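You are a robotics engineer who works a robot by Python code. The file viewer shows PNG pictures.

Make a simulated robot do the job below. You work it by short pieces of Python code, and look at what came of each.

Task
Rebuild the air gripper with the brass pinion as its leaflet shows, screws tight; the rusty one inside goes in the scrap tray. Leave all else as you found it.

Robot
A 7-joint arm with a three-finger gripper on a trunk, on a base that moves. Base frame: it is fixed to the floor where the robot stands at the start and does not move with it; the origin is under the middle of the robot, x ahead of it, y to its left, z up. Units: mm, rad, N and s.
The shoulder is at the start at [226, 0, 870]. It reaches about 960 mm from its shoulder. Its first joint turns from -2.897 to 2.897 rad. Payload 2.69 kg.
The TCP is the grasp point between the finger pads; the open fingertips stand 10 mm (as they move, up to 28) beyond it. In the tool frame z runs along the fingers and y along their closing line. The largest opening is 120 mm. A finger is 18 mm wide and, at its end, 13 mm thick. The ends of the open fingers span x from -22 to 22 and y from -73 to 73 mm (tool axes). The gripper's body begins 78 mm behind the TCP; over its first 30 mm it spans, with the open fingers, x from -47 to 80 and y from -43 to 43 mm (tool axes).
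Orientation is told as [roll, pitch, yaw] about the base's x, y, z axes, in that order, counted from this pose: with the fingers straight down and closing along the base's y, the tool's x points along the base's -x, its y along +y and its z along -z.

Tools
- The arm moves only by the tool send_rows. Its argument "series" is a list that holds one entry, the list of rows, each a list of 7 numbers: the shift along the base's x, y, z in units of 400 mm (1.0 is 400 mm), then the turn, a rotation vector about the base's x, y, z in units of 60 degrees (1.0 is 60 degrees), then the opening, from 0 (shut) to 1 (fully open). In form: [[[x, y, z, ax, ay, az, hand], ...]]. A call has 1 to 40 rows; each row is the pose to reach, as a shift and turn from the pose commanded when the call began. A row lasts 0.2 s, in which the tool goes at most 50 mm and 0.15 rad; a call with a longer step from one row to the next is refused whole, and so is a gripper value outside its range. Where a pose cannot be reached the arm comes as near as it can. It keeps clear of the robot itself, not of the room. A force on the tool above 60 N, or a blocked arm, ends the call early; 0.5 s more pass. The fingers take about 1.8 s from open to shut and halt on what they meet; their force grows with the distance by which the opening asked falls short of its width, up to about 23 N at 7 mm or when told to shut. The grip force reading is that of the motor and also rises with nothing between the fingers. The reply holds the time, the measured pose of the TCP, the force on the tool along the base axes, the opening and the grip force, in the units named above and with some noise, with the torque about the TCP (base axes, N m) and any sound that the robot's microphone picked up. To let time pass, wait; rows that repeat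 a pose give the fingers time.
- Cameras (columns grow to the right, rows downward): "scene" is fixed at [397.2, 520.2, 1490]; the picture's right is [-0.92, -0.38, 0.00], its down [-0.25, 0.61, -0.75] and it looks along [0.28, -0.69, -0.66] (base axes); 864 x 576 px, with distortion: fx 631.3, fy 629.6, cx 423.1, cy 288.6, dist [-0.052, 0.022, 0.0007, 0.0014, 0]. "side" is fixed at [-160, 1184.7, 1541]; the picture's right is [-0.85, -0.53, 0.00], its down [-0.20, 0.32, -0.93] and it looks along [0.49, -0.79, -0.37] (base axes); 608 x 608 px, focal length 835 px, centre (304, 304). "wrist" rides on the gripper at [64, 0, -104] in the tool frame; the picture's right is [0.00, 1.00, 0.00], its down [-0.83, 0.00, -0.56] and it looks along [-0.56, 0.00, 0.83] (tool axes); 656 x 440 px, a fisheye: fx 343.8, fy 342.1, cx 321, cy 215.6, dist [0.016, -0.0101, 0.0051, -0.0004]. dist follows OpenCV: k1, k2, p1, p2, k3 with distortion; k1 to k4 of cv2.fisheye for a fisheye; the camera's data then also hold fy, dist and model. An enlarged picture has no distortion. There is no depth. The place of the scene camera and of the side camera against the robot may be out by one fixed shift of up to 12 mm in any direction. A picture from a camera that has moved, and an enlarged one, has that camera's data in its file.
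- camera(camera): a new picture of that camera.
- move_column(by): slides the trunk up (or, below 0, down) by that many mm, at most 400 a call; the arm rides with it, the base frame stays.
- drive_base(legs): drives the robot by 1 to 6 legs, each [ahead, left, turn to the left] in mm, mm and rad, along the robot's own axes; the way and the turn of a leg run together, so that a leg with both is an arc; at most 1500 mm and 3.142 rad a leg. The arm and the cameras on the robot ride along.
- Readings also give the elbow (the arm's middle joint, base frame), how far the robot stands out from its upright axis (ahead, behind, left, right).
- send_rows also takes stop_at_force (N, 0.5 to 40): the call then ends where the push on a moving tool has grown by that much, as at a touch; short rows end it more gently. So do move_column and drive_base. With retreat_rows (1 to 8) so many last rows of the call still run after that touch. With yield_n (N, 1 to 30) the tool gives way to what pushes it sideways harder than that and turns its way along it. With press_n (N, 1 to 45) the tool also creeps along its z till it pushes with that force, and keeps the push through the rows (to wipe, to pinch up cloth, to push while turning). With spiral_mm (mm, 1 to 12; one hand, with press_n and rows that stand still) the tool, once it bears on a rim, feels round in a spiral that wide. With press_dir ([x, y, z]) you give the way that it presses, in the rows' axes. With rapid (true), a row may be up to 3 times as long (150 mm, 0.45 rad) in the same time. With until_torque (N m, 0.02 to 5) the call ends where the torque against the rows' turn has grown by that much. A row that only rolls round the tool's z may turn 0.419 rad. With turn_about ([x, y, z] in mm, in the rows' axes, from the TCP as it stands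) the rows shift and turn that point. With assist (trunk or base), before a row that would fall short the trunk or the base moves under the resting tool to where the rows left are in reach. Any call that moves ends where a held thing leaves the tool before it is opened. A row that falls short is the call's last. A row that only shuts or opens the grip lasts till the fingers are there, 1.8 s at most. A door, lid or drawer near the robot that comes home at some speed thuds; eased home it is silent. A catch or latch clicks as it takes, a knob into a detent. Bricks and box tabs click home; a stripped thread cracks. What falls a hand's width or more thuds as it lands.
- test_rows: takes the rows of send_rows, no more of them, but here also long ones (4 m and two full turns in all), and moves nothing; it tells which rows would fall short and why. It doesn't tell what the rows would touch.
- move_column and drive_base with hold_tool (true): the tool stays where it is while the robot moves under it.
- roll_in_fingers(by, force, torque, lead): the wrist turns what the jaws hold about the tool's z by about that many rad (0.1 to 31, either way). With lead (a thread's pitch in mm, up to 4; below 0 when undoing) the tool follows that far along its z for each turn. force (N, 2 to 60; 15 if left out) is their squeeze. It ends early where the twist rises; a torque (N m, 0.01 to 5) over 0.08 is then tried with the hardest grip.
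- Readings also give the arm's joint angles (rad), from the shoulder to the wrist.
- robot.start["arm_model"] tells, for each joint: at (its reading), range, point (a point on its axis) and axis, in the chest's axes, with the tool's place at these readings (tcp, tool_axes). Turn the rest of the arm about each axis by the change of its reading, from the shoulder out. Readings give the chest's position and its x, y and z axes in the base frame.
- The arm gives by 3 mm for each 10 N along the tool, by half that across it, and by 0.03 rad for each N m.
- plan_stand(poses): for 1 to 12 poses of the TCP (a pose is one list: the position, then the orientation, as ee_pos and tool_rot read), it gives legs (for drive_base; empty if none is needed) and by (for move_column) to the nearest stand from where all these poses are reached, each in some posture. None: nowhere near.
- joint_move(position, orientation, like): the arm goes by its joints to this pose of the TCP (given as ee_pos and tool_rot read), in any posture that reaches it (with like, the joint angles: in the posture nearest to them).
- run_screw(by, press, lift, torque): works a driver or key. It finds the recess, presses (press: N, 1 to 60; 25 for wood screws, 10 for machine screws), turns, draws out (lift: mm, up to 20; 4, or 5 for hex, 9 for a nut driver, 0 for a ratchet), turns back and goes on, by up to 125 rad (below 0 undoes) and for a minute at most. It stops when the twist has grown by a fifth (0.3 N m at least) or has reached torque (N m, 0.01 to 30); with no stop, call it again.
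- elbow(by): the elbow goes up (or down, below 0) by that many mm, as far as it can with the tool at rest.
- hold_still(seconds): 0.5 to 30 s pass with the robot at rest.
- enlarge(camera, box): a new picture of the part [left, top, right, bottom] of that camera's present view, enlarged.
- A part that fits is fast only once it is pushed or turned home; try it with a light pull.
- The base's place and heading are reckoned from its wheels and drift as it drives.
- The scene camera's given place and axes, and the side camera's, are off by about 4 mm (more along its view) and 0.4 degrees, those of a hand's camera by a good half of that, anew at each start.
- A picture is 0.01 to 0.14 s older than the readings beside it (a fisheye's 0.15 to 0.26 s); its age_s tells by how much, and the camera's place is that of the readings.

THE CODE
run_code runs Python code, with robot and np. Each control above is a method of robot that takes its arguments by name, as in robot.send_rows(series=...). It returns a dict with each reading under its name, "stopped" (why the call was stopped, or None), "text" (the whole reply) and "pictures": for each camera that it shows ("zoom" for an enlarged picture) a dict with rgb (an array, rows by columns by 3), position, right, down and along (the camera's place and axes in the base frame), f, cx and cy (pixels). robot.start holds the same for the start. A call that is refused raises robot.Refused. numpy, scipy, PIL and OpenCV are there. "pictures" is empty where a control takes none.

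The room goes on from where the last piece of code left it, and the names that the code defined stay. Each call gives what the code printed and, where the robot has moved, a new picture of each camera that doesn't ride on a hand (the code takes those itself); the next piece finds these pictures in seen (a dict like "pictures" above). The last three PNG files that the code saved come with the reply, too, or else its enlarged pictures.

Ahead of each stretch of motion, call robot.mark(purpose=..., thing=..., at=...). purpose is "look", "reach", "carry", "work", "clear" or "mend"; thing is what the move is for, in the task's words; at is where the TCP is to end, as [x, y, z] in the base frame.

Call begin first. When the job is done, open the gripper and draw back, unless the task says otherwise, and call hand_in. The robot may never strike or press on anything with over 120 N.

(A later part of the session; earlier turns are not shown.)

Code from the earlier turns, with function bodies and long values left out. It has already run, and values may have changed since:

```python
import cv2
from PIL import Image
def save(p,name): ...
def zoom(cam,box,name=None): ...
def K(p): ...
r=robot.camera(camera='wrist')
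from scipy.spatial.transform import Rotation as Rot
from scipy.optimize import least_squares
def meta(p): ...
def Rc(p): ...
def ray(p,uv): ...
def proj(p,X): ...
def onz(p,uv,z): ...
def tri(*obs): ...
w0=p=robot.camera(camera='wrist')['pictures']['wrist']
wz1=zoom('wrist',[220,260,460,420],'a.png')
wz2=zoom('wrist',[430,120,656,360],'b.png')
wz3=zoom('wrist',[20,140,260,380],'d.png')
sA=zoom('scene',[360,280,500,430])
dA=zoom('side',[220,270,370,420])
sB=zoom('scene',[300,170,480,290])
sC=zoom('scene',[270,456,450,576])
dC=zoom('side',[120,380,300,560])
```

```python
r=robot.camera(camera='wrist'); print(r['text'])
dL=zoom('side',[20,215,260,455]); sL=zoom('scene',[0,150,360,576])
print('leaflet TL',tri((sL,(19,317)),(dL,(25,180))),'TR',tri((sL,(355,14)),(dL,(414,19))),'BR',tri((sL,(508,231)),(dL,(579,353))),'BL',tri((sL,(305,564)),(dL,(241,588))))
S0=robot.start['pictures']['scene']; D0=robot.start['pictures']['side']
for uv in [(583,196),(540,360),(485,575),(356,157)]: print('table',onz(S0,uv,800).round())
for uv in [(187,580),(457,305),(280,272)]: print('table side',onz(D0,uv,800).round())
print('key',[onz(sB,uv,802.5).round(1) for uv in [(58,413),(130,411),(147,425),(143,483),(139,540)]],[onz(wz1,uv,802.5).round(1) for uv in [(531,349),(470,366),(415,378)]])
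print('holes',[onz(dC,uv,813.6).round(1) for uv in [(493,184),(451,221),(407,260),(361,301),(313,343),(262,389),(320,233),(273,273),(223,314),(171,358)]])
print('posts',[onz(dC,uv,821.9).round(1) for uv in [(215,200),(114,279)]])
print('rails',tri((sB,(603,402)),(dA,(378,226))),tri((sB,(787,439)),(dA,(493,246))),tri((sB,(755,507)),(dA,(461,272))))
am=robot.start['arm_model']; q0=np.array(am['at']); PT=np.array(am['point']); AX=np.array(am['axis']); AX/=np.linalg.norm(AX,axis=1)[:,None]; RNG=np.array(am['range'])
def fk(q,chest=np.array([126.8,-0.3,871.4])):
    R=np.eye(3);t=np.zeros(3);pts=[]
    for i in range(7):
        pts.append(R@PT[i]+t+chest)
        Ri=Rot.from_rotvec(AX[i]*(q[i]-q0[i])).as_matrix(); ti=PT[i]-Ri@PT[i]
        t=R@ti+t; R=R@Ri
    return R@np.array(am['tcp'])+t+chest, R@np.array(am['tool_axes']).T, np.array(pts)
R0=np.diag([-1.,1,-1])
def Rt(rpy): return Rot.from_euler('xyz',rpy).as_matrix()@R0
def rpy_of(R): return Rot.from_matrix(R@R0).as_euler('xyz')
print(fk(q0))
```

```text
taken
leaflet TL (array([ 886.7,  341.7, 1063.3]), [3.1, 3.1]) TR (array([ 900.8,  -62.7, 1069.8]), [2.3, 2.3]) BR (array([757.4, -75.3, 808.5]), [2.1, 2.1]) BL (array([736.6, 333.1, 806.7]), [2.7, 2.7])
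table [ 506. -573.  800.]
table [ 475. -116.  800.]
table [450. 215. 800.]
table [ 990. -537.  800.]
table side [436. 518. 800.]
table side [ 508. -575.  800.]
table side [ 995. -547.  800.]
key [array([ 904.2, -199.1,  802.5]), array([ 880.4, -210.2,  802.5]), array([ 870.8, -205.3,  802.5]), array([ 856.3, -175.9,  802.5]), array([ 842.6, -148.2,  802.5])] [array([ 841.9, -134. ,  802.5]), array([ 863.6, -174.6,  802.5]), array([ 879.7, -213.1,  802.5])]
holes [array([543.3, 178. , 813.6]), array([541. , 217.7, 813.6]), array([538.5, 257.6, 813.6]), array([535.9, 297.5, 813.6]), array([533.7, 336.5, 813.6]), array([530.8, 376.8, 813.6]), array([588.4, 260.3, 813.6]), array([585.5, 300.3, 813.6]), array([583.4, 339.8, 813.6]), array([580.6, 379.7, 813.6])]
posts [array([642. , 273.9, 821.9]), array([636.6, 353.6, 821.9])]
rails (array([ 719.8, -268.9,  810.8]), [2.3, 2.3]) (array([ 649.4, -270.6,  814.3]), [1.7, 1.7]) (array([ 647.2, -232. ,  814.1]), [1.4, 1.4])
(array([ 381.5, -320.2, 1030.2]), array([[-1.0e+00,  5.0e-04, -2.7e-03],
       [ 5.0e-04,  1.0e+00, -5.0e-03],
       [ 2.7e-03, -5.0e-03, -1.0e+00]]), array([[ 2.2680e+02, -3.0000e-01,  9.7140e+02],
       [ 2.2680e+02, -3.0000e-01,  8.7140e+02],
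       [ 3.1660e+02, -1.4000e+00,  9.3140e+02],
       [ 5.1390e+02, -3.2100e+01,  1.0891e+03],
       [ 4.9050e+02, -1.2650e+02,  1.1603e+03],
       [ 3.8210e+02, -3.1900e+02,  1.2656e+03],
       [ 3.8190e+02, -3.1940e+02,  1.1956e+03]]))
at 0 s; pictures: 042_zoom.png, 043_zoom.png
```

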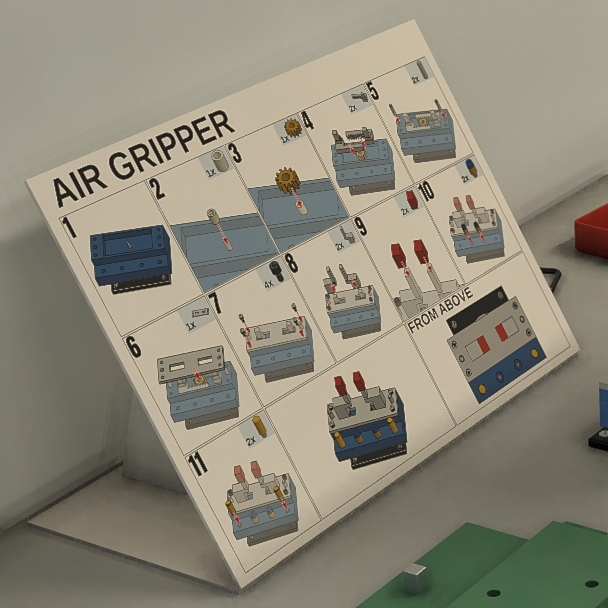

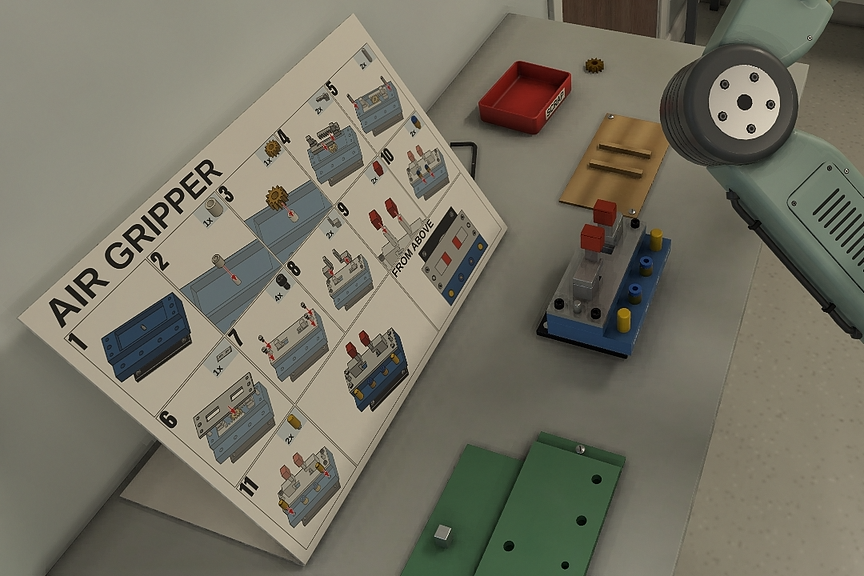

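```python
def ik(p,R,qi,chest,reg=1e-2):
    def f(q):
        pp,RR,_=fk(q,chest)
        return np.r_[(pp-p)/100,Rot.from_matrix(RR@R.T).as_rotvec()*2,reg*(q-qi)]
    s=least_squares(f,np.clip(qi,RNG[:,0]+1e-3,RNG[:,1]-1e-3),bounds=(RNG[:,0],RNG[:,1]))
    return s.x,np.linalg.norm(s.fun[:6])
D=np.pi/180
def rows_to(p0,Ra,p1,Rb,h):
    return [list((np.array(p1)-p0)/400)+list(Rot.from_matrix(Rb@Ra.T).as_rotvec()/(np.pi/3))+[h]]
poses={'jaw':([616,22,900],[0,0,93.6*D]),'post2':([637,354,835],[0,0,93.6*D]),'key':([858,-172,830],[0,0,-65*D]),'pinion':([800,-443,830],[0,0,0]),'cradle':([685,-250,840],[0,0,93*D]),'hole':([538,257,880],[0,-90*D,0]),'hole2':([538,257,880],[0,-90*D,45*D]),'screw':([615,48,930],[0,0,0])}
for h in [0,80,160]:
    ch=np.array([126.8,-0.3,871.4+h]); print('trunk',h)
    for k,(p_,e) in poses.items():
        q,err=ik(np.array(p_),Rt(e),q0,ch)
        print(' ',k,round(err,3),q.round(2),'elbow',fk(q,ch)[2][3].round())
print(Rt([0,-90*D,0]).round(2))
r=robot.test_rows(series=[rows_to(np.array([380.8,-319.5,1027.2]),R0,[616,22,980],Rt([0,0,93.6*D]),0.4)]);print(r['text'])
r=robot.test_rows(series=[rows_to(np.array([380.8,-319.5,1027.2]),R0,[616,22,980],Rt([0,0,-86.4*D]),0.4)]);print(r['text'])
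```

```text
trunk 0
  jaw 0.0 [-1.07  1.85  1.03  1.92  1.1   1.95  0.49] elbow [417. 285. 987.]
  post2 0.0 [-1.47  1.75  1.25  1.49  1.4   1.9   1.43] elbow [297. 346. 948.]
  key 0.791 [-0.36  1.77  1.34  1.32  1.57  1.75  3.  ] elbow [567.  91. 952.]
  pinion 0.173 [0.56 1.84 1.58 0.2  1.51 1.77 2.38] elbow [ 503. -213.  967.]
  cradle 0.0 [-0.35  1.97  1.44  1.56  1.16  1.69  0.25] elbow [ 548.   80. 1017.]
  hole 0.025 [-2.57  1.6   1.55  2.57  2.25 -0.02  2.42] elbow [-57. 224. 884.]
  hole2 0.88 [-1.55  2.16  1.63  2.57  2.57  1.89  1.01] elbow [ 267.  299. 1071.]
  screw 0.0 [-1.11  1.88  0.99  1.85  1.07  2.01  2.19] elbow [403. 289. 998.]
trunk 80
  jaw 0.0 [-1.12  1.77  1.18  2.06  1.2   1.81  0.48] elbow [ 408.  301. 1037.]
  post2 0.0 [-1.51  1.7   1.4   1.59  1.43  1.74  1.41] elbow [ 281.  353. 1004.]
  key 0.717 [-0.38  1.75  1.51  1.39  1.57  1.59  3.  ] elbow [ 568.   99. 1018.]
  pinion 0.063 [0.56 1.73 1.6  0.2  1.51 1.7  2.38] elbow [ 510. -218. 1008.]
  cradle 0.0 [-0.36  1.86  1.52  1.67  1.27  1.59  0.2 ] elbow [ 561.   89. 1057.]
  hole 0.0 [-2.58  1.44  1.8   2.55  2.37 -0.03  2.61] elbow [-57. 218. 898.]
  hole2 0.767 [-1.21  2.16  2.29  2.57  2.86  2.01  0.59] elbow [ 362.  282. 1133.]
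  screw 0.0 [-1.1   1.66  1.03  2.01  1.23  2.01  2.13] elbow [ 417.  303. 1003.]
trunk 160
  jaw 0.0 [-1.16  1.74  1.36  2.15  1.32  1.65  0.48] elbow [ 400.  310. 1098.]
  post2 0.0 [-1.53  1.68  1.57  1.64  1.47  1.56  1.4 ] elbow [ 275.  356. 1069.]
  key 0.66 [-0.38  1.74  1.7   1.42  1.57  1.4   3.  ] elbow [ 570.   99. 1087.]
  pinion 0.01 [0.55 1.62 1.62 0.22 1.51 1.61 2.38] elbow [ 515. -218. 1049.]
  cradle 0.0 [-0.36  1.74  1.61  1.72  1.41  1.51  0.17] elbow [ 571.   93. 1091.]
  hole 0.0 [-2.58  1.35  2.04  2.46  2.43 -0.12  2.79] elbow [-51. 211. 938.]
  hole2 0.55 [-1.02  2.11  2.57  2.57  2.86  2.01  0.37] elbow [ 414.  265. 1192.]
  screw 0.0 [-1.13  1.52  1.16  2.12  1.39  1.95  2.13] elbow [ 409.  312. 1028.]
[[-0.  0.  1.]
 [ 0.  1.  0.]
 [-1.  0. -0.]]
every row is in reach
would fall short: row 1 (row 1: joint 6, 7 at its end (1 is at the shoulder); short by 104.0 mm and 0.384 rad; another posture of the arm reaches the last pose; with assist the robot looks for a place from which the rows are in reach)
at 0 s; pictures: scene, side
```

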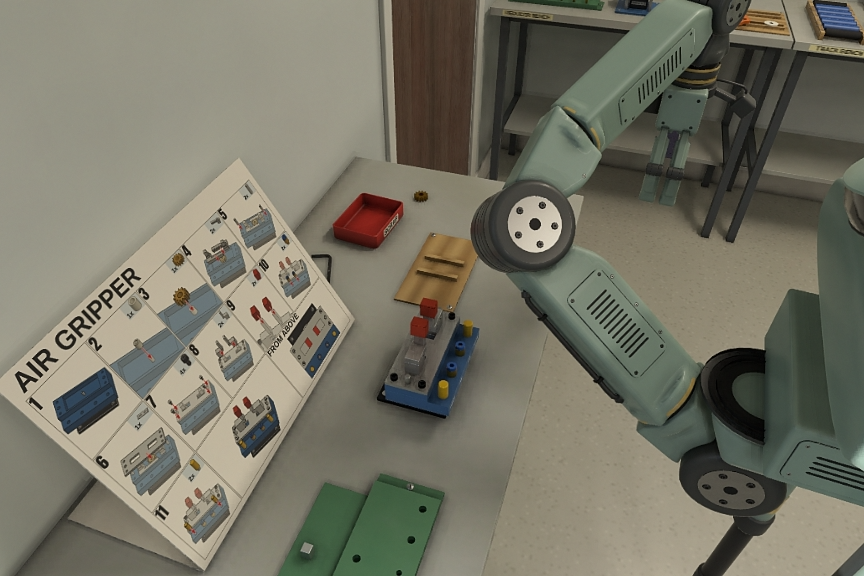

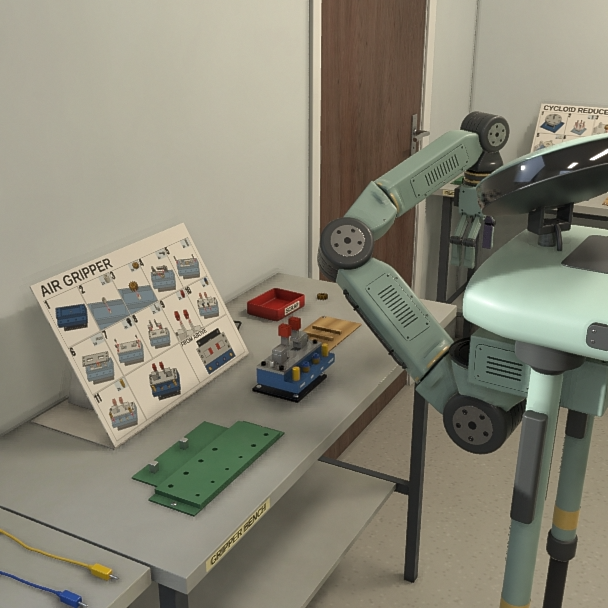

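```python
from scipy.spatial.transform import Slerp
def track(q,ch,pa,Ra,pb,Rb,n=12):
    sl=Slerp([0,1],Rot.from_matrix([Ra,Rb])); worst=0
    for t in np.linspace(0,1,n+1)[1:]:
        q,e=ik(np.array(pa)*(1-t)+np.array(pb)*t,sl(t).as_matrix(),q,ch); worst=max(worst,e)
    return q,worst
def Rh(phi,tilt=90):  # hand pointing toward heading phi, camera on top
    return Rt([0,-tilt*D,phi*D])
for base in [(20,-170),(40,-120)]:
    ch=np.array([126.8+base[0],base[1],871.4+150]); print(base)
    q=q0.copy(); pa,Ra,_=fk(q,ch)
    seq=[('jaw',[616,22,900],Rt([0,0,93.6*D])),('post2',[637,354,835],Rt([0,0,93.6*D])),('key',[858,-172,830],Rt([0,0,114*D])),('up',[700,-100,1000],Rt([0,0,90*D])),('hole',[538,257,880],Rh(0)),('hole20',[538,257,880],Rh(20)),('hole-30',[538,257,880],Rh(-30)),('regrip',[538,257,900],Rt([0,0,90*D])),('screw',[615,48,930],Rt([0,0,120*D])),('cradle',[685,-250,840],Rt([0,0,93*D])),('pinion',[800,-443,830],Rt([0,0,3*D]))]
    for k,pb,Rb in seq:
        q,e=track(q,ch,pa,Ra,pb,Rb); pa,Ra=pb,Rb
        print(' ',k,round(e,3),q.round(2),'elbow',fk(q,ch)[2][3].round())
```

```text
(20, -170)
  jaw 0.0 [-1.44  1.46  1.18  2.06  1.49  1.97  0.9 ] elbow [325. 182. 993.]
  post2 0.0 [-1.45  1.5   1.3   1.07  1.77  1.77  1.91] elbow [ 325.  183. 1005.]
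  key 0.0 [-0.63  1.46  1.3   1.32  1.75  1.8   0.5 ] elbow [557.  14. 990.]
  up 0.0 [-1.02  1.68  1.09  1.79  1.35  2.01  0.73] elbow [ 459.  118. 1076.]
  hole 0.0 [-2.35  1.67  2.02  1.98  2.4  -0.58  2.5 ] elbow [  15.  107. 1040.]
  hole20 0.0 [-2.59  1.17  1.81  2.23  2.38  0.07  2.8 ] elbow [-14.  31. 872.]
  hole-30 0.0 [-2.05  1.74  2.14  1.52  2.7  -1.23  2.16] elbow [ 106.  161. 1062.]
  regrip 1.001 [-1.84  2.01  1.67  1.7   1.14  1.43  1.77] elbow [ 193.  155. 1172.]
  screw 0.0 [-1.62  2.16  1.55  1.99  1.01  1.36  0.73] elbow [ 267.  129. 1223.]
  cradle 0.0 [-0.8   2.07  1.76  2.    1.17  1.21  0.45] elbow [ 493.   35. 1189.]
  pinion 0.0 [-0.17  1.8   1.76  1.29  1.3   1.46  2.01] elbow [ 600. -143. 1096.]
(40, -120)
  jaw 0.0 [-1.4   1.43  1.16  2.19  1.44  1.99  0.73] elbow [359. 228. 986.]
  post2 0.0 [-1.56  1.44  1.27  1.36  1.77  1.83  1.75] elbow [305. 238. 984.]
  key 0.0 [-0.58  1.44  1.29  1.4   1.75  1.82  0.37] elbow [584.  49. 983.]
  up 0.0 [-0.96  1.67  1.07  1.87  1.3   2.01  0.57] elbow [ 498.  153. 1075.]
  hole 0.348 [-2.55  1.49  1.93  2.15  2.8  -0.43  2.23] elbow [-11. 108. 980.]
  hole20 0.0 [-2.72  1.18  1.91  2.38  2.86  0.09  2.36] elbow [-20.  45. 875.]
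  hole-30 0.0 [-2.23  1.67  2.03  1.74  2.86 -1.1   2.1 ] elbow [  72.  184. 1040.]
  regrip 0.441 [-1.93  2.15  1.69  1.89  1.04  1.3   1.71] elbow [ 194.  177. 1214.]
  screw 0.0 [-1.63  2.16  1.46  2.12  1.01  1.35  0.59] elbow [ 283.  178. 1226.]
  cradle 0.0 [-0.7   2.07  1.75  2.02  1.17  1.21  0.31] elbow [ 533.   58. 1189.]
  pinion 0.0 [-0.07  1.79  1.76  1.25  1.3   1.47  1.94] elbow [ 621. -130. 1093.]
at 0 s; pictures: none, as the robot has not moved
```

```python
LOG=[]
class S: pass
st=S()
def upd(r,show=True):
    st.r=r; st.p=np.array(r['ee_pos'],float); st.R=Rt(r['tool_rot']); st.q=np.array(r['joint angles']); st.w=r['gripper_width']; st.F=np.array(r['force']); st.M=np.array(r['moment']); st.ch=np.array(r['chest position'])
    LOG.append({k:v for k,v in r.items() if k!='pictures'})
    if show: print('t',r['time_s'],'p',st.p,'rpy',(np.array(r['tool_rot'])/D).round(2),'F',st.F,'M',st.M,'w',st.w,'g',r['grip_force'],'stop',r['stopped'],'|',[l for l in r['text'].split('\n') if not l.startswith(('time_s','ee_pos','tool_rot','force:','moment','gripper_width','grip_force','joint angles','elbow','trunk travel','robot x','stands out','chest'))])
    return r
robot.mark(purpose='reach',thing='air gripper jaw',at=[400,-490,1177])
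r=upd(robot.move_column(by=150)); print(r['text'])
r=upd(robot.drive_base(legs=[[20,-170,0]])); print(r['text'])
```

```text
t 2.4 p [ 380.3 -319.6 1178.1] rpy [-0.29  0.23  0.  ] F [ 0.3 -0.1  0.8] M [0. 0. 0.] w 120.1 g 0.0 stop None | []
time_s: 2.4
ee_pos: [380.3, -319.6, 1178.1]
tool_rot: [-0.005, 0.004, 0.0]
force: [0.3, -0.1, 0.8]
moment: [0.0, 0.0, 0.0]
gripper_width: 120.1
grip_force: 0.0
joint angles: [0.012, 2.157, 0.923, 1.695, 0.827, 2.009, 1.056]
elbow: [513.4, -31.5, 1236.5]
trunk travel left (down, up): [-597.0, 16.0]
robot x, y, heading: [-3.2, 0.4, -0.001]
stands out: [591.0, 306.0, 306.0, 401.0]
chest position: [125.2, -0.0, 1020.6]
chest axes: [[1.0, 0.0, -0.0001], [0.0, 1.0, 0.0], [0.0001, 0.0, 1.0]]
t 4.6 p [ 399.4 -492.9 1179.3] rpy [-0.29  0.17 -0.23] F [-0.2  0.   0.8] M [0. 0. 0.] w 120.1 g 0.2 stop None | []
time_s: 4.6
ee_pos: [399.4, -492.9, 1179.3]
tool_rot: [-0.005, 0.003, -0.004]
force: [-0.2, 0.0, 0.8]
moment: [0.0, 0.0, 0.0]
gripper_width: 120.1
grip_force: 0.2
joint angles: [0.012, 2.159, 0.923, 1.693, 0.826, 2.011, 1.058]
elbow: [531.3, -203.1, 1235.3]
trunk travel left (down, up): [-597.0, 16.0]
robot x, y, heading: [19.8, -171.4, -0.004]
stands out: [590.0, 306.0, 306.0, 401.0]
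chest position: [145.6, -171.6, 1019.9]
chest axes: [[1.0, -0.003, -0.0001], [0.003, 1.0, 0.0003], [0.0001, -0.0003, 1.0]]
at 5 s; pictures: scene, side
```

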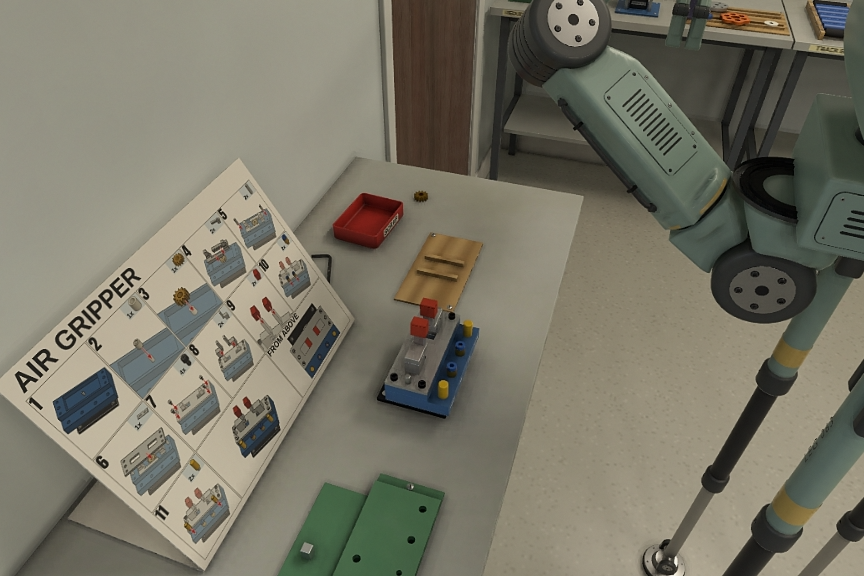

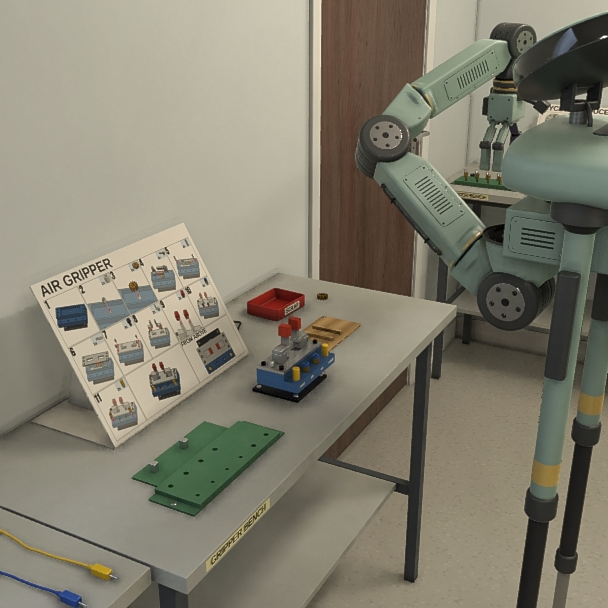

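```python
def mkrows(way,h0,step=42.,astep=0.125,ease=True,p0=None,Ra=None,rad=25):
    """way: list of (pos,R,opening mm or None); a rounded path from the present pose"""
    p0=st.p if p0 is None else p0; Ra=st.R if Ra is None else Ra
    P=[np.array(p0,float)];Rs=[Ra];Hs=[h0]
    for w in way:
        P.append(np.array(w[0],float)); Rs.append(Rs[-1] if w[1] is None else w[1]); Hs.append(Hs[-1] if len(w)<3 or w[2] is None else w[2])
    L=[max(np.linalg.norm(P[i+1]-P[i])/step,Rot.from_matrix(Rs[i+1]@Rs[i].T).magnitude()/astep,1e-3) for i in range(len(P)-1)]
    s=np.r_[0,np.cumsum(L)]; T=s[-1]
    if ease and T>1.5:
        n=int(np.ceil(T+2)); v=np.ones(n); v[0]=v[-1]=0.33; v[1]=v[-2]=0.67
    else:
        n=max(1,int(np.ceil(T))); v=np.ones(n)
    u=np.cumsum(v)/v.sum()*T
    sl=Slerp(s,Rot.from_matrix(Rs)); P=np.array(P); rows=[]
    pos=lambda t: np.array([np.interp(t,s,P[:,k]) for k in range(3)])
    for t in u:
        t=min(t,T); wdt=min(rad/step,t,T-t)
        pp=np.mean([pos(t+d) for d in np.linspace(-wdt,wdt,7)],axis=0)
        rv=Rot.from_matrix(sl(t).as_matrix()@Ra.T).as_rotvec()
        rows.append([float(x) for x in np.r_[(pp-p0)/400,rv/(np.pi/3),np.clip(np.interp(t,s,Hs)/120,0,1)]])
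    return rows
st.h=120.
def go(*way,step=42.,astep=0.125,hold=0,test=False,show=True,rad=25,ease=True,**kw):
    rows=mkrows(way,st.h,step,astep,ease,rad=rad); rows+= [rows[-1]]*hold
    if test:
        print(len(rows),robot.test_rows(series=[rows])['text']); return
    assert len(rows)<=40,len(rows)
    r=robot.send_rows(series=[rows],**kw); st.h=rows[-1][6]*120
    return upd(r,show)
def Ry(deg): return Rt([0,0,deg*D])
PICS={}
def wpic(key,name=None):
    p=robot.camera(camera='wrist')['pictures']['wrist']; p['tp']=st.p.copy(); p['tR']=st.R.copy(); p['w']=st.w; PICS[key]=p
    if name: save(p,name)
    return p
def wzoom(key,box,name=None):
    p=zoom('wrist',[int(round(b)) for b in box],name); p['tp']=st.p.copy(); p['tR']=st.R.copy(); p['w']=st.w; PICS[key]=p; return p
def zat(cam,X,half,key=None,name=None):
    base=robot.camera(camera=cam)['pictures'][cam]; u=proj(base,X); H,W=base['rgb'].shape[:2]
    hx=half*(1.5 if cam=='scene' else 1)
    cx=np.clip(u[0],hx,W-hx); cy=np.clip(u[1],half,H-half)
    box=[int(round(v)) for v in (cx-hx,cy-half,cx+hx,cy+half)]
    p=zoom(cam,box,name); p['tp']=st.p.copy(); p['tR']=st.R.copy(); p['w']=st.w
    if key: PICS[key]=p
    return p
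robot.mark(purpose='reach',thing='left jaw of the air gripper',at=[616,22,900])
go(([560,-130,1040],Ry(55),70),test=True)
go(([560,-130,1040],Ry(55),70))
wpic('w1','a.png'); zat('wrist',[610,-17,870],90,'w1z','b.png')
print(st.r['text'])
```

```text
13 every row is in reach
t 7.9 p [ 560.9 -129.4 1040.1] rpy [ 0.23  0.06 55.06] F [-0.1 -0.8 -0.2] M [-0.01  0.01 -0.02] w 74.0 g 0.9 stop None | ["joints allow a turn about the tool's z of: [1.92, -0.349]"]
time_s: 7.9
ee_pos: [560.9, -129.4, 1040.1]
tool_rot: [0.004, 0.001, 0.961]
force: [-0.1, -0.8, -0.2]
moment: [-0.01, 0.01, -0.02]
gripper_width: 74.0
grip_force: 0.9
joint angles: [-1.321, 1.899, 0.965, 2.14, 0.944, 1.857, 1.162]
elbow: [356.5, 144.3, 1154.1]
joints allow a turn about the tool's z of: [1.92, -0.349]
trunk travel left (down, up): [-597.0, 16.0]
robot x, y, heading: [19.9, -171.8, -0.004]
stands out: [591.0, 306.0, 387.0, 306.0]
chest position: [145.5, -171.7, 1019.5]
chest axes: [[1.0, -0.0029, 0.0], [0.0029, 1.0, -0.0001], [0.0, 0.0001, 1.0]]
at 8 s; pictures: scene, side, a.png, b.png
```

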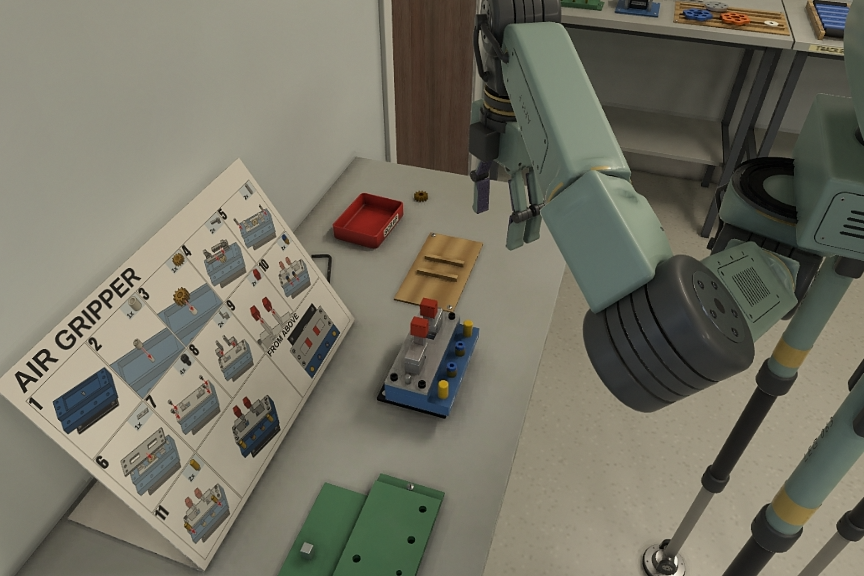

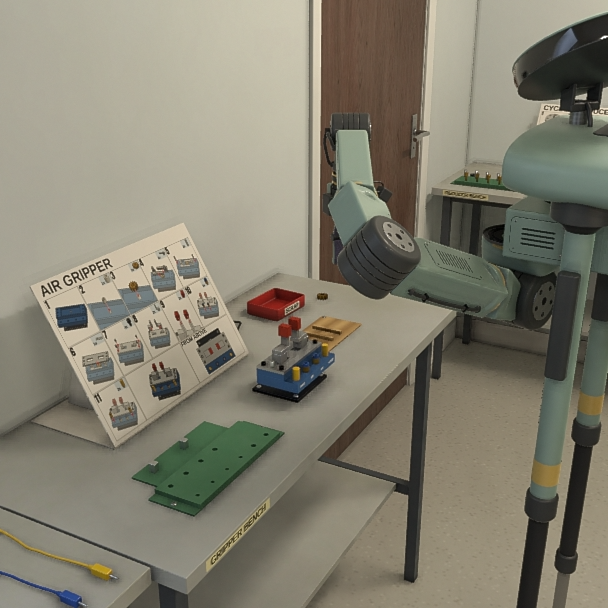

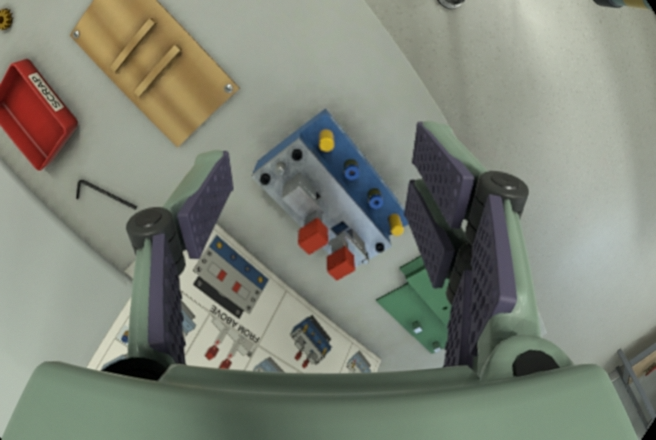

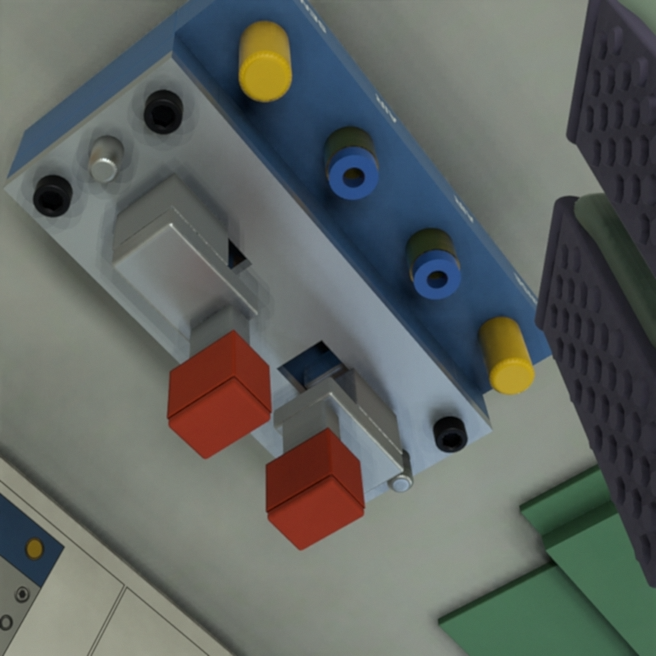

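```python
go(([616,22,975],Ry(93.6),44),hold=2)
wpic('w2','a.png'); zat('wrist',[612,-10,870],125,'w2z','b.png'); zat('scene',[616,10,920],60,'s2z','c.png')
```

```text
t 10.5 p [614.8  22.9 974.5] rpy [-4.600e-01 -6.000e-02  9.374e+01] F [ 0.7  0.3 -0.4] M [-0.02 -0.01 -0.01] w 43.9 g 0.0 stop None | ['mean force: [0.11, -0.07, -0.2]', "joints allow a turn about the tool's z of: [2.094, -0.524]"]
at 11 s; pictures: scene, side, a.png, b.png, c.png
```

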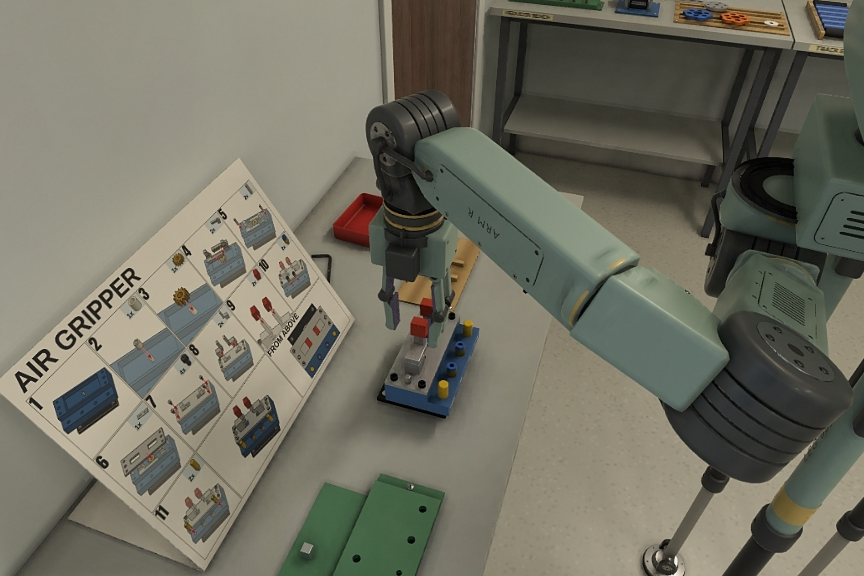

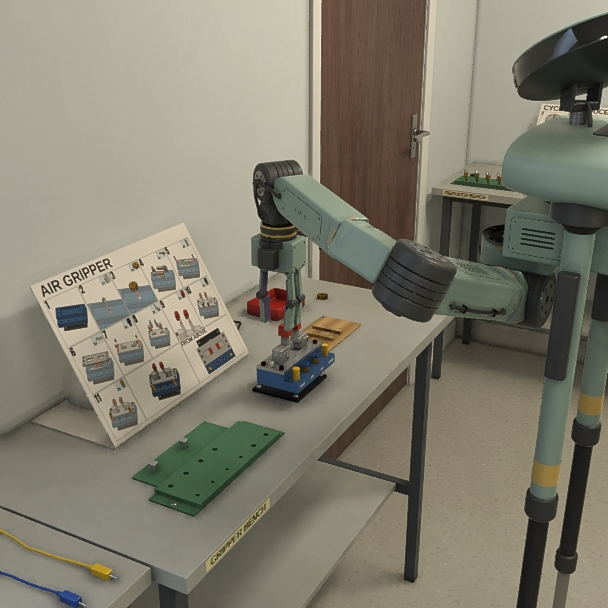

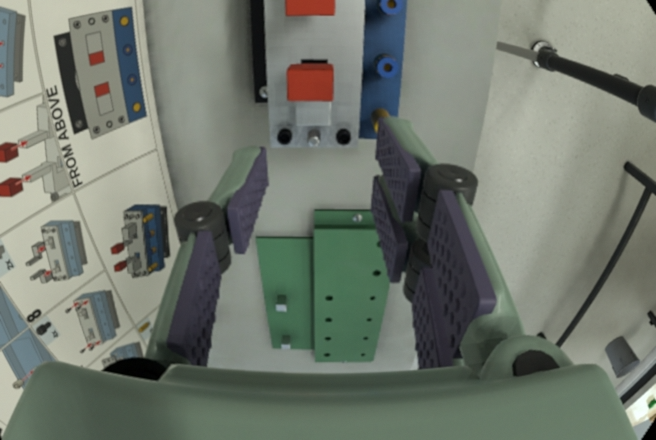

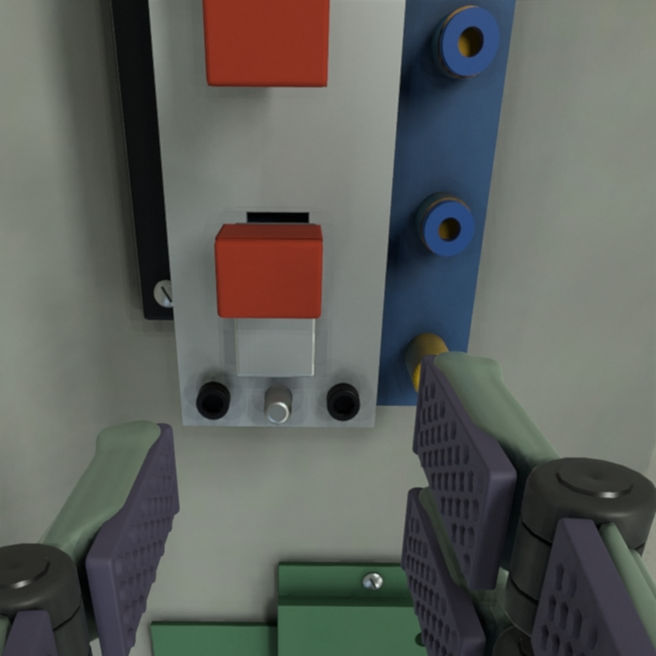

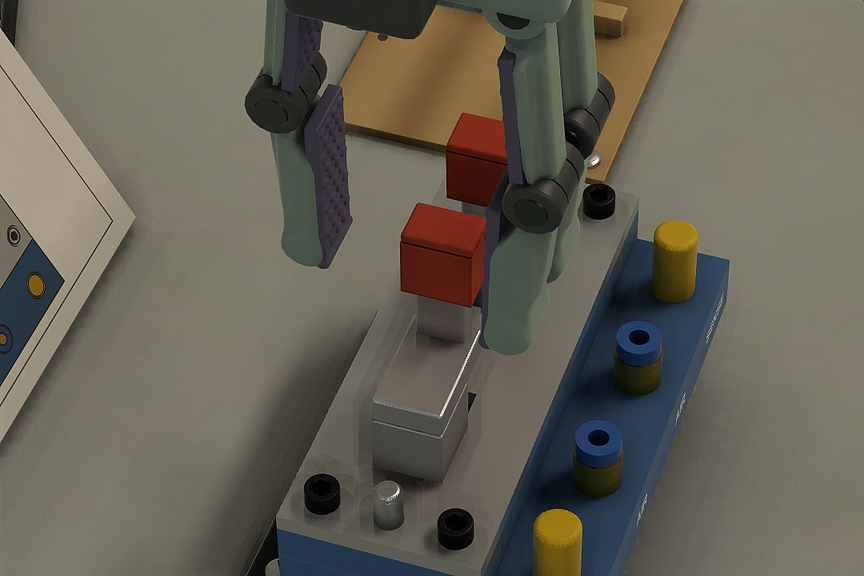

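```python
a,b=PICS['w1z'],PICS['w2z']
print('C',tri((a,(451,436)),(b,(343,404))),'dowel',tri((a,(401,484)),(b,(277,413))),'fit-',tri((a,(353,176)),(b,(470,41))),'fit+',tri((a,(437,278)),(b,(449,229))))
print('cap corner',tri((a,(364,511)),(b,(320,317))),tri((a,(300,548)),(b,(219,317))))
print('jaw top corner',tri((a,(403,473)),(b,(313,376))))
print('cover corner',tri((a,(491,431)),(b,(375,428))))
def totool(p,X): return p['tR'].T@(np.array(X)-p['tp'])
for k in ['w1','w2']:
    p=PICS[k]; print(totool(p,p['position']).round(2),(p['tR'].T@Rc(p).T).T.round(4).tolist())
def tray(p,uv):
    o,d=ray(p,uv); return p['tR'].T@(o-p['tp']),p['tR'].T@d
for uv,y in [((172,427),-22),((179,510),-22),((421,360),22),((414,446),22),((408,490),22),((402,560),22)]:
    o,d=tray(b,uv); print(uv,(o+d*(y-o[1])/d[1]).round(1),'at z=26',(o+d*(26-o[2])/d[2]).round(1))
zat('wrist',st.p+[0,0,-20],70,'w2f','a.png')
zat('wrist',[600,290,815],75,'w2g','b.png')
```

```text
C (array([600.2,  40.1, 866.6]), [0.7, 0.7]) dowel (array([619.5,  40.9, 875.2]), [0.8, 0.8]) fit- (array([579.5, -49.1, 861.6]), [0.7, 0.7]) fit+ (array([576.8,  -8.5, 861.7]), [0.7, 0.7])
cap corner (array([ 6.124e+02, -8.000e-01,  9.283e+02]), [0.5, 0.5]) (array([6.321e+02, 5.000e-01, 9.287e+02]), [0.5, 0.5])
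jaw top corner (array([610.9,  23.7, 892. ]), [0.8, 0.8])
cover corner (array([589.6,  47.8, 864. ]), [0.4, 0.4])
[  65.61    0.76 -103.93] [[0.0051, 1.0, -0.0018], [-0.8303, 0.0033, -0.5573], [-0.5572, 0.0043, 0.8304]]
[  63.1    -1.91 -102.85] [[0.0053, 1.0, -0.0023], [-0.8296, 0.003, -0.5583], [-0.5582, 0.0048, 0.8296]]
(172, 427) [ 13.3 -22.   16.4] at z=26 [  9.3 -23.6  26. ]
(179, 510) [ -2.5 -22.   15.8] at z=26 [ -8.1 -23.7  26. ]
(421, 360) [20.2 22.  31.5] at z=26 [21.9 21.  26. ]
(414, 446) [ 4.1 22.  29.5] at z=26 [ 5.7 21.4 26. ]
(408, 490) [-6.2 22.  31.1] at z=26 [-3.5 21.1 26. ]
(402, 560) [-22.1  22.   29.7] at z=26 [-19.7  21.3  26. ]
at 11 s; pictures: a.png, b.png
```

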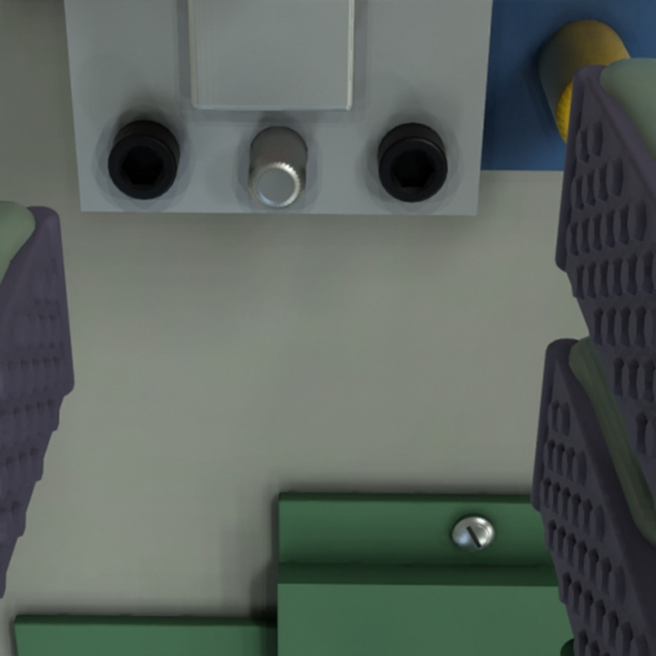

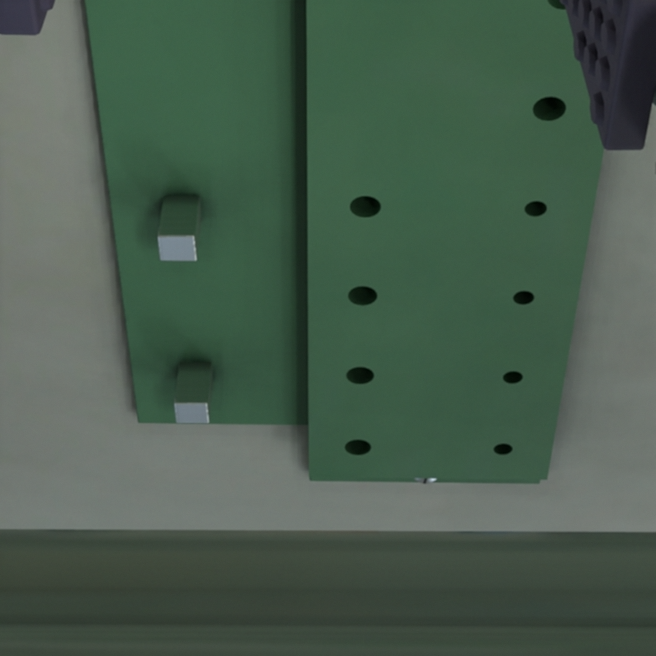

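```python
for i in range(8):
    upd(robot.hold_still(seconds=0.5),False); p=robot.camera(camera='wrist')['pictures']['wrist']
    print(st.p,st.r['tool_rot'],p['position'],p['along'],st.q,st.r.get('mean force'),st.M,st.w)
```

```text
[614.8  22.8 974.5] [-0.008, -0.001, 1.636] [ 620.1  -40.1 1077.3] [-0.0344  0.558  -0.8291] [-1.541  1.88   1.251  1.967  1.166  1.726  0.993] [0.18, 0.13, 0.18] [0.01 0.02 0.01] 43.9
[614.8  22.8 974.5] [-0.008, -0.001, 1.636] [ 620.   -40.1 1077.3] [-0.0345  0.5579 -0.8292] [-1.541  1.88   1.251  1.967  1.166  1.726  0.993] [-0.07, 0.34, 0.1] [ 0.01  0.   -0.01] 43.9
[614.8  22.8 974.5] [-0.008, -0.001, 1.636] [ 620.   -40.1 1077.3] [-0.0345  0.5579 -0.8292] [-1.541  1.88   1.251  1.967  1.166  1.726  0.993] [0.49, -0.19, 0.45] [ 0.   -0.01  0.  ] 43.9
[614.8  22.8 974.5] [-0.008, -0.001, 1.636] [ 620.   -40.1 1077.3] [-0.0345  0.558  -0.8291] [-1.541  1.88   1.251  1.967  1.166  1.726  0.993] [0.2, 0.11, 0.14] [ 0.    0.03 -0.03] 43.9
[614.8  22.8 974.5] [-0.008, -0.001, 1.636] [ 620.   -40.1 1077.3] [-0.0345  0.558  -0.8292] [-1.541  1.88   1.251  1.967  1.166  1.726  0.993] [-0.06, -0.41, 0.03] [ 0.   -0.01 -0.01] 43.9
[614.8  22.8 974.5] [-0.008, -0.001, 1.636] [ 620.   -40.1 1077.3] [-0.0344  0.558  -0.8292] [-1.541  1.88   1.251  1.967  1.166  1.726  0.993] [-0.09, -0.11, -0.17] [ 0.02 -0.01  0.  ] 43.9
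[614.8  22.8 974.5] [-0.008, -0.001, 1.636] [ 620.   -40.1 1077.3] [-0.0344  0.558  -0.8292] [-1.541  1.88   1.251  1.967  1.166  1.726  0.993] [0.14, 0.44, 0.26] [0.01 0.   0.02] 43.9
[614.8  22.8 974.5] [-0.008, -0.001, 1.636] [ 620.   -40.1 1077.3] [-0.0345  0.558  -0.8291] [-1.541  1.88   1.251  1.967  1.166  1.726  0.993] [0.08, -0.07, -0.27] [ 0.02  0.   -0.02] 43.9
at 15 s; pictures: scene, side
```

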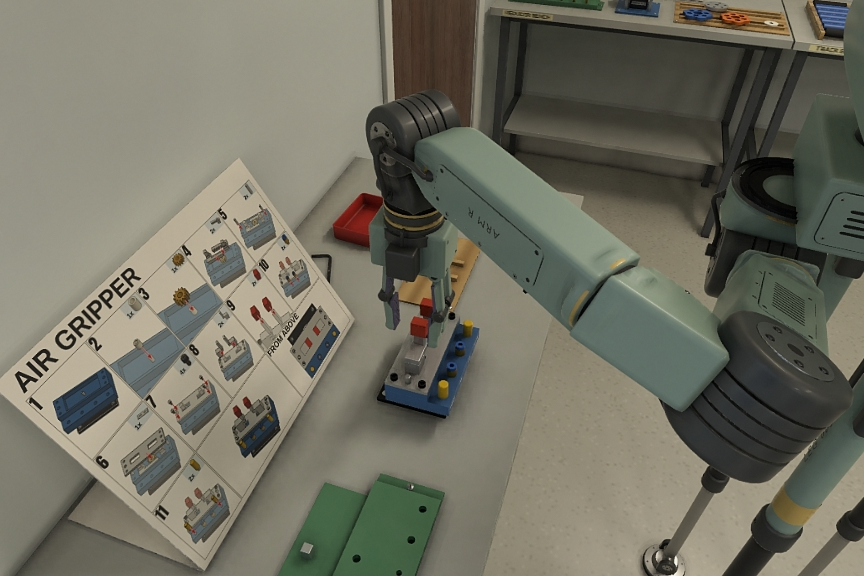

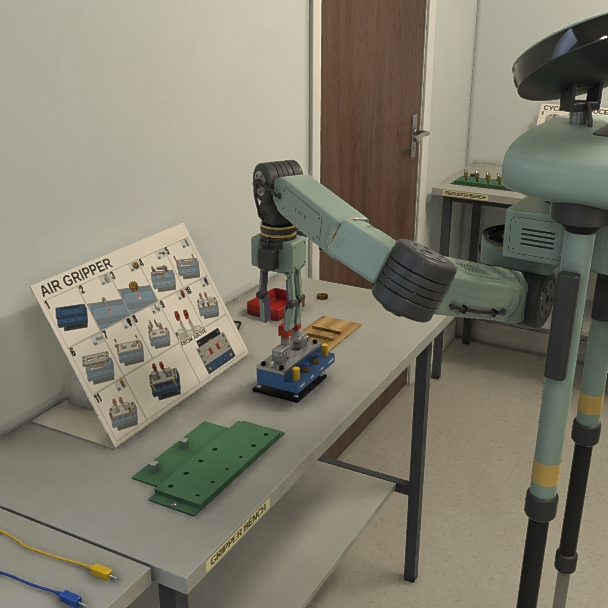

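```python
from scipy.ndimage import map_coordinates, gaussian_filter
CAM_T=np.array([64.,0,-104]); 
def rz(a): c,s=np.cos(a),np.sin(a); return np.array([[c,-s,0],[s,c,0],[0,0,1.]])
def pproj(p,X,pos=None,Rm=None):
    pos=p['position'] if pos is None else pos; Rm=Rc(p) if Rm is None else Rm
    c=(np.asarray(X,float).reshape(-1,3)-pos)@Rm.T
    return np.c_[c[:,0]/c[:,2]*p['f']+p['cx'],c[:,1]/c[:,2]*p.get('fy',p['f'])+p['cy']]
def seg(a,b,n=12,m=0.08):
    t=np.linspace(m,1-m,n)[:,None]; a=np.array(a,float);b=np.array(b,float); return a*(1-t)+b*t, np.tile((b-a)/np.linalg.norm(b-a),(n,1))
def circ(c,r,n=16,a0=0,a1=360):
    t=(a0+(np.arange(n)+.5)/n*(a1-a0))*D; return np.array(c,float)+r*np.c_[np.cos(t),np.sin(t),0*t],np.c_[-np.sin(t),np.cos(t),0*t]
def cat(L): return np.vstack([l[0] for l in L]),np.vstack([l[1] for l in L])
def findedges(p,u,tn,search=4,thr=3.):
    if 'blur' not in p: p['blur']=gaussian_filter(np.asarray(p['rgb']).astype(np.float32),(0.8,0.8,0))
    im=p['blur']; H,W=im.shape[:2]
    n=np.c_[-tn[:,1],tn[:,0]]; n/=np.linalg.norm(n,axis=1)[:,None]; t=np.c_[n[:,1],-n[:,0]]
    s=np.arange(-search-1,search+1.01,0.25); prof=0
    for k in (-1,0,1):
        Q=u[:,None,:]+s[None,:,None]*n[:,None,:]+k*t[:,None,:]
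        prof=prof+np.stack([map_coordinates(im[...,c],[Q[...,1],Q[...,0]],order=1,mode='nearest') for c in range(3)],-1)/3
    g=np.linalg.norm(prof[:,4:]-prof[:,:-4],axis=-1); ss=s[2:-2]
    gw=g*np.exp(-0.5*(ss/(1.2*search))**2); i=gw.argmax(1); N=len(u)
    for _ in range(6):
        i=np.clip(i,1,len(ss)-2); ar=np.arange(N); i=i+np.where(g[ar,i+1]>g[ar,i],1,np.where(g[ar,i-1]>g[ar,i],-1,0))
    ok=(i>0)&(i<len(ss)-1); i=np.clip(i,1,len(ss)-2); ar=np.arange(N)
    den=g[ar,i-1]-2*g[ar,i]+g[ar,i+1]; d=ss[i]+np.clip(0.25*0.5*(g[ar,i-1]-g[ar,i+1])/np.where(abs(den)<1e-6,-1e-6,den),-.25,.25)
    ok&=(g[ar,i]>thr)&(u[:,0]>3)&(u[:,0]<W-4)&(u[:,1]>3)&(u[:,1]<H-4)
    return u+d[:,None]*n,n,ok
def draw(p,U,name,col=(0,255,0),sc=1.5,crop=None,U2=None):
    im=np.asarray(p['rgb']).astype(np.uint8); ox=oy=0
    if crop: im=im[crop[1]:crop[3],crop[0]:crop[2]]; ox,oy=crop[:2]
    im=cv2.resize(im,None,fx=sc,fy=sc,interpolation=cv2.INTER_CUBIC)
    for UU,cc in ((U,col),(U2,(255,0,255))):
        if UU is None: continue
        for u in np.asarray(UU).reshape(-1,2):
            if np.all(np.abs(u)<5000): cv2.circle(im,(int(((u[0]-ox+.5)*sc-.5)*16),int(((u[1]-oy+.5)*sc-.5)*16)),20,cc,-1,cv2.LINE_AA,4)
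    Image.fromarray(im).save(name)
# manual points -> first bundle adjustment
par0=dict(x=622,y=-25,z=864,yaw=3.7*D,su=19,sv=66,cu=29,cv=75,fu=-45,fv=20,yv=58,hs=6,hd=12,hf=0,hy=5)
def feats(m):
    F={}
    for a,sa in (('-',-1),('+',1)):
        for b,sb in (('-',-1),('+',1)):
            F['s'+a+b]=[sa*m['su'],sb*m['sv'],m['hs']]; F['c'+a+b]=[sa*m['cu'],sb*m['cv'],0]
        F['d'+a]=[0,sa*m['sv'],m['hd']]; F['f'+a]=[m['fu'],sa*m['fv'],m['hf']]; F['y'+a]=[m['fu'],sa*m['yv'],m['hy']]
    return {k:rz(m['yaw'])@np.array(v)+[m['x'],m['y'],m['z']] for k,v in F.items()}
PICS['sA']=sA; PICS['dA']=dA
OBS={'w1z':{'c--':(174,52),'c+-':(5,187),'c-+':(491,431),'s--':(162,115),'s+-':(52,198),'s-+':(451,437),'d-':(104,169),'d+':(401,484),'f-':(353,176),'f+':(437,278),'y-':(265,78),'y+':(513,377)},
'w2z':{'s++':(213,403),'s-+':(343,404),'d+':(277,413),'f-':(470,41),'f+':(449,229),'c-+':(375,428),'c++':(183,426)},
'w2f':{'s++':(143,166),'s-+':(412,169),'d+':(276,184),'c-+':(478,215),'c++':(81,212)},
'sA':{'s++':(294,366),'s-+':(401,394),'s--':(515,132),'d+':(346,369),'y+':(483,397),'y-':(577,164),'f+':(515,326),'f-':(547,246),'c++':(258,390),'c-+':(421,433),'c--':(548,133)},
'dA':{'s++':(176,375),'s-+':(249,392),'s--':(385,286),'d+':(212,372),'y+':(308,399),'y-':(426,304),'f+':(348,377),'f-':(388,344),'c++':(149,390),'c-+':(260,416),'c--':(411,293)}}
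GR={'w1z':0,'w2z':1,'w2f':1,'sA':2,'dA':3}
keys=list(par0)
def campose(p,d):
    pos=p['position'] if 'tp' not in p or p['position'][2]>1450 else (p['position']+p['tp']+p['tR']@CAM_T)/2
    return pos+d[:3],Rc(p)@Rot.from_rotvec(d[3:]).as_matrix()
def res(x):
    m=dict(zip(keys,x[:len(keys)])); dd=x[len(keys):].reshape(-1,6); F=feats(m); out=[]
    for k,o in OBS.items():
        p=PICS[k]; pos,Rm=campose(p,dd[GR[k]])
        out.append((pproj(p,[F[n] for n in o],pos,Rm)-np.array(list(o.values()))).ravel()/1.0)
    for g in range(4): out.append(dd[g]/([1.5]*3+[0.004]*3 if g<2 else [8]*3+[0.007]*3))
    out.append([(m['sv']-66)/0.1])
    return np.concatenate(out)
s=least_squares(res,np.r_[list(par0.values()),np.zeros(24)],x_scale='jac')
MOD=dict(zip(keys,s.x)); print({k:round(v,2) for k,v in MOD.items()},MOD['yaw']/D); print(s.x[len(keys):].reshape(-1,6).round(4)); print(np.sqrt(np.mean(s.fun**2)))
DD=s.x[len(keys):].reshape(-1,6)
```

```text
{'x': np.float64(622.75), 'y': np.float64(-27.68), 'z': np.float64(866.21), 'yaw': np.float64(0.06), 'su': np.float64(18.87), 'sv': np.float64(66.02), 'cu': np.float64(29.04), 'cv': np.float64(75.1), 'fu': np.float64(-44.82), 'fv': np.float64(20.01), 'yv': np.float64(58.01), 'hs': np.float64(5.45), 'hd': np.float64(11.81), 'hf': np.float64(-0.68), 'hy': np.float64(4.92)} 3.6011243395268995
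[[ 5.7660e-01  5.5430e-01 -2.9070e-01  3.4000e-03  6.0000e-04 -1.8000e-03]
 [-6.5880e-01 -3.0200e-01  1.1190e-01  1.5000e-03  1.1000e-03  8.0000e-04]
 [ 2.6657e+00 -4.3400e+00  3.0929e+00 -2.0000e-04  3.2000e-03  2.3000e-03]
 [-3.3100e-01 -2.8384e+00  1.9916e+00 -8.0000e-04  2.8000e-03  2.8000e-03]]
0.6894573400414743
at 15 s; pictures: none, as the robot has not moved
```

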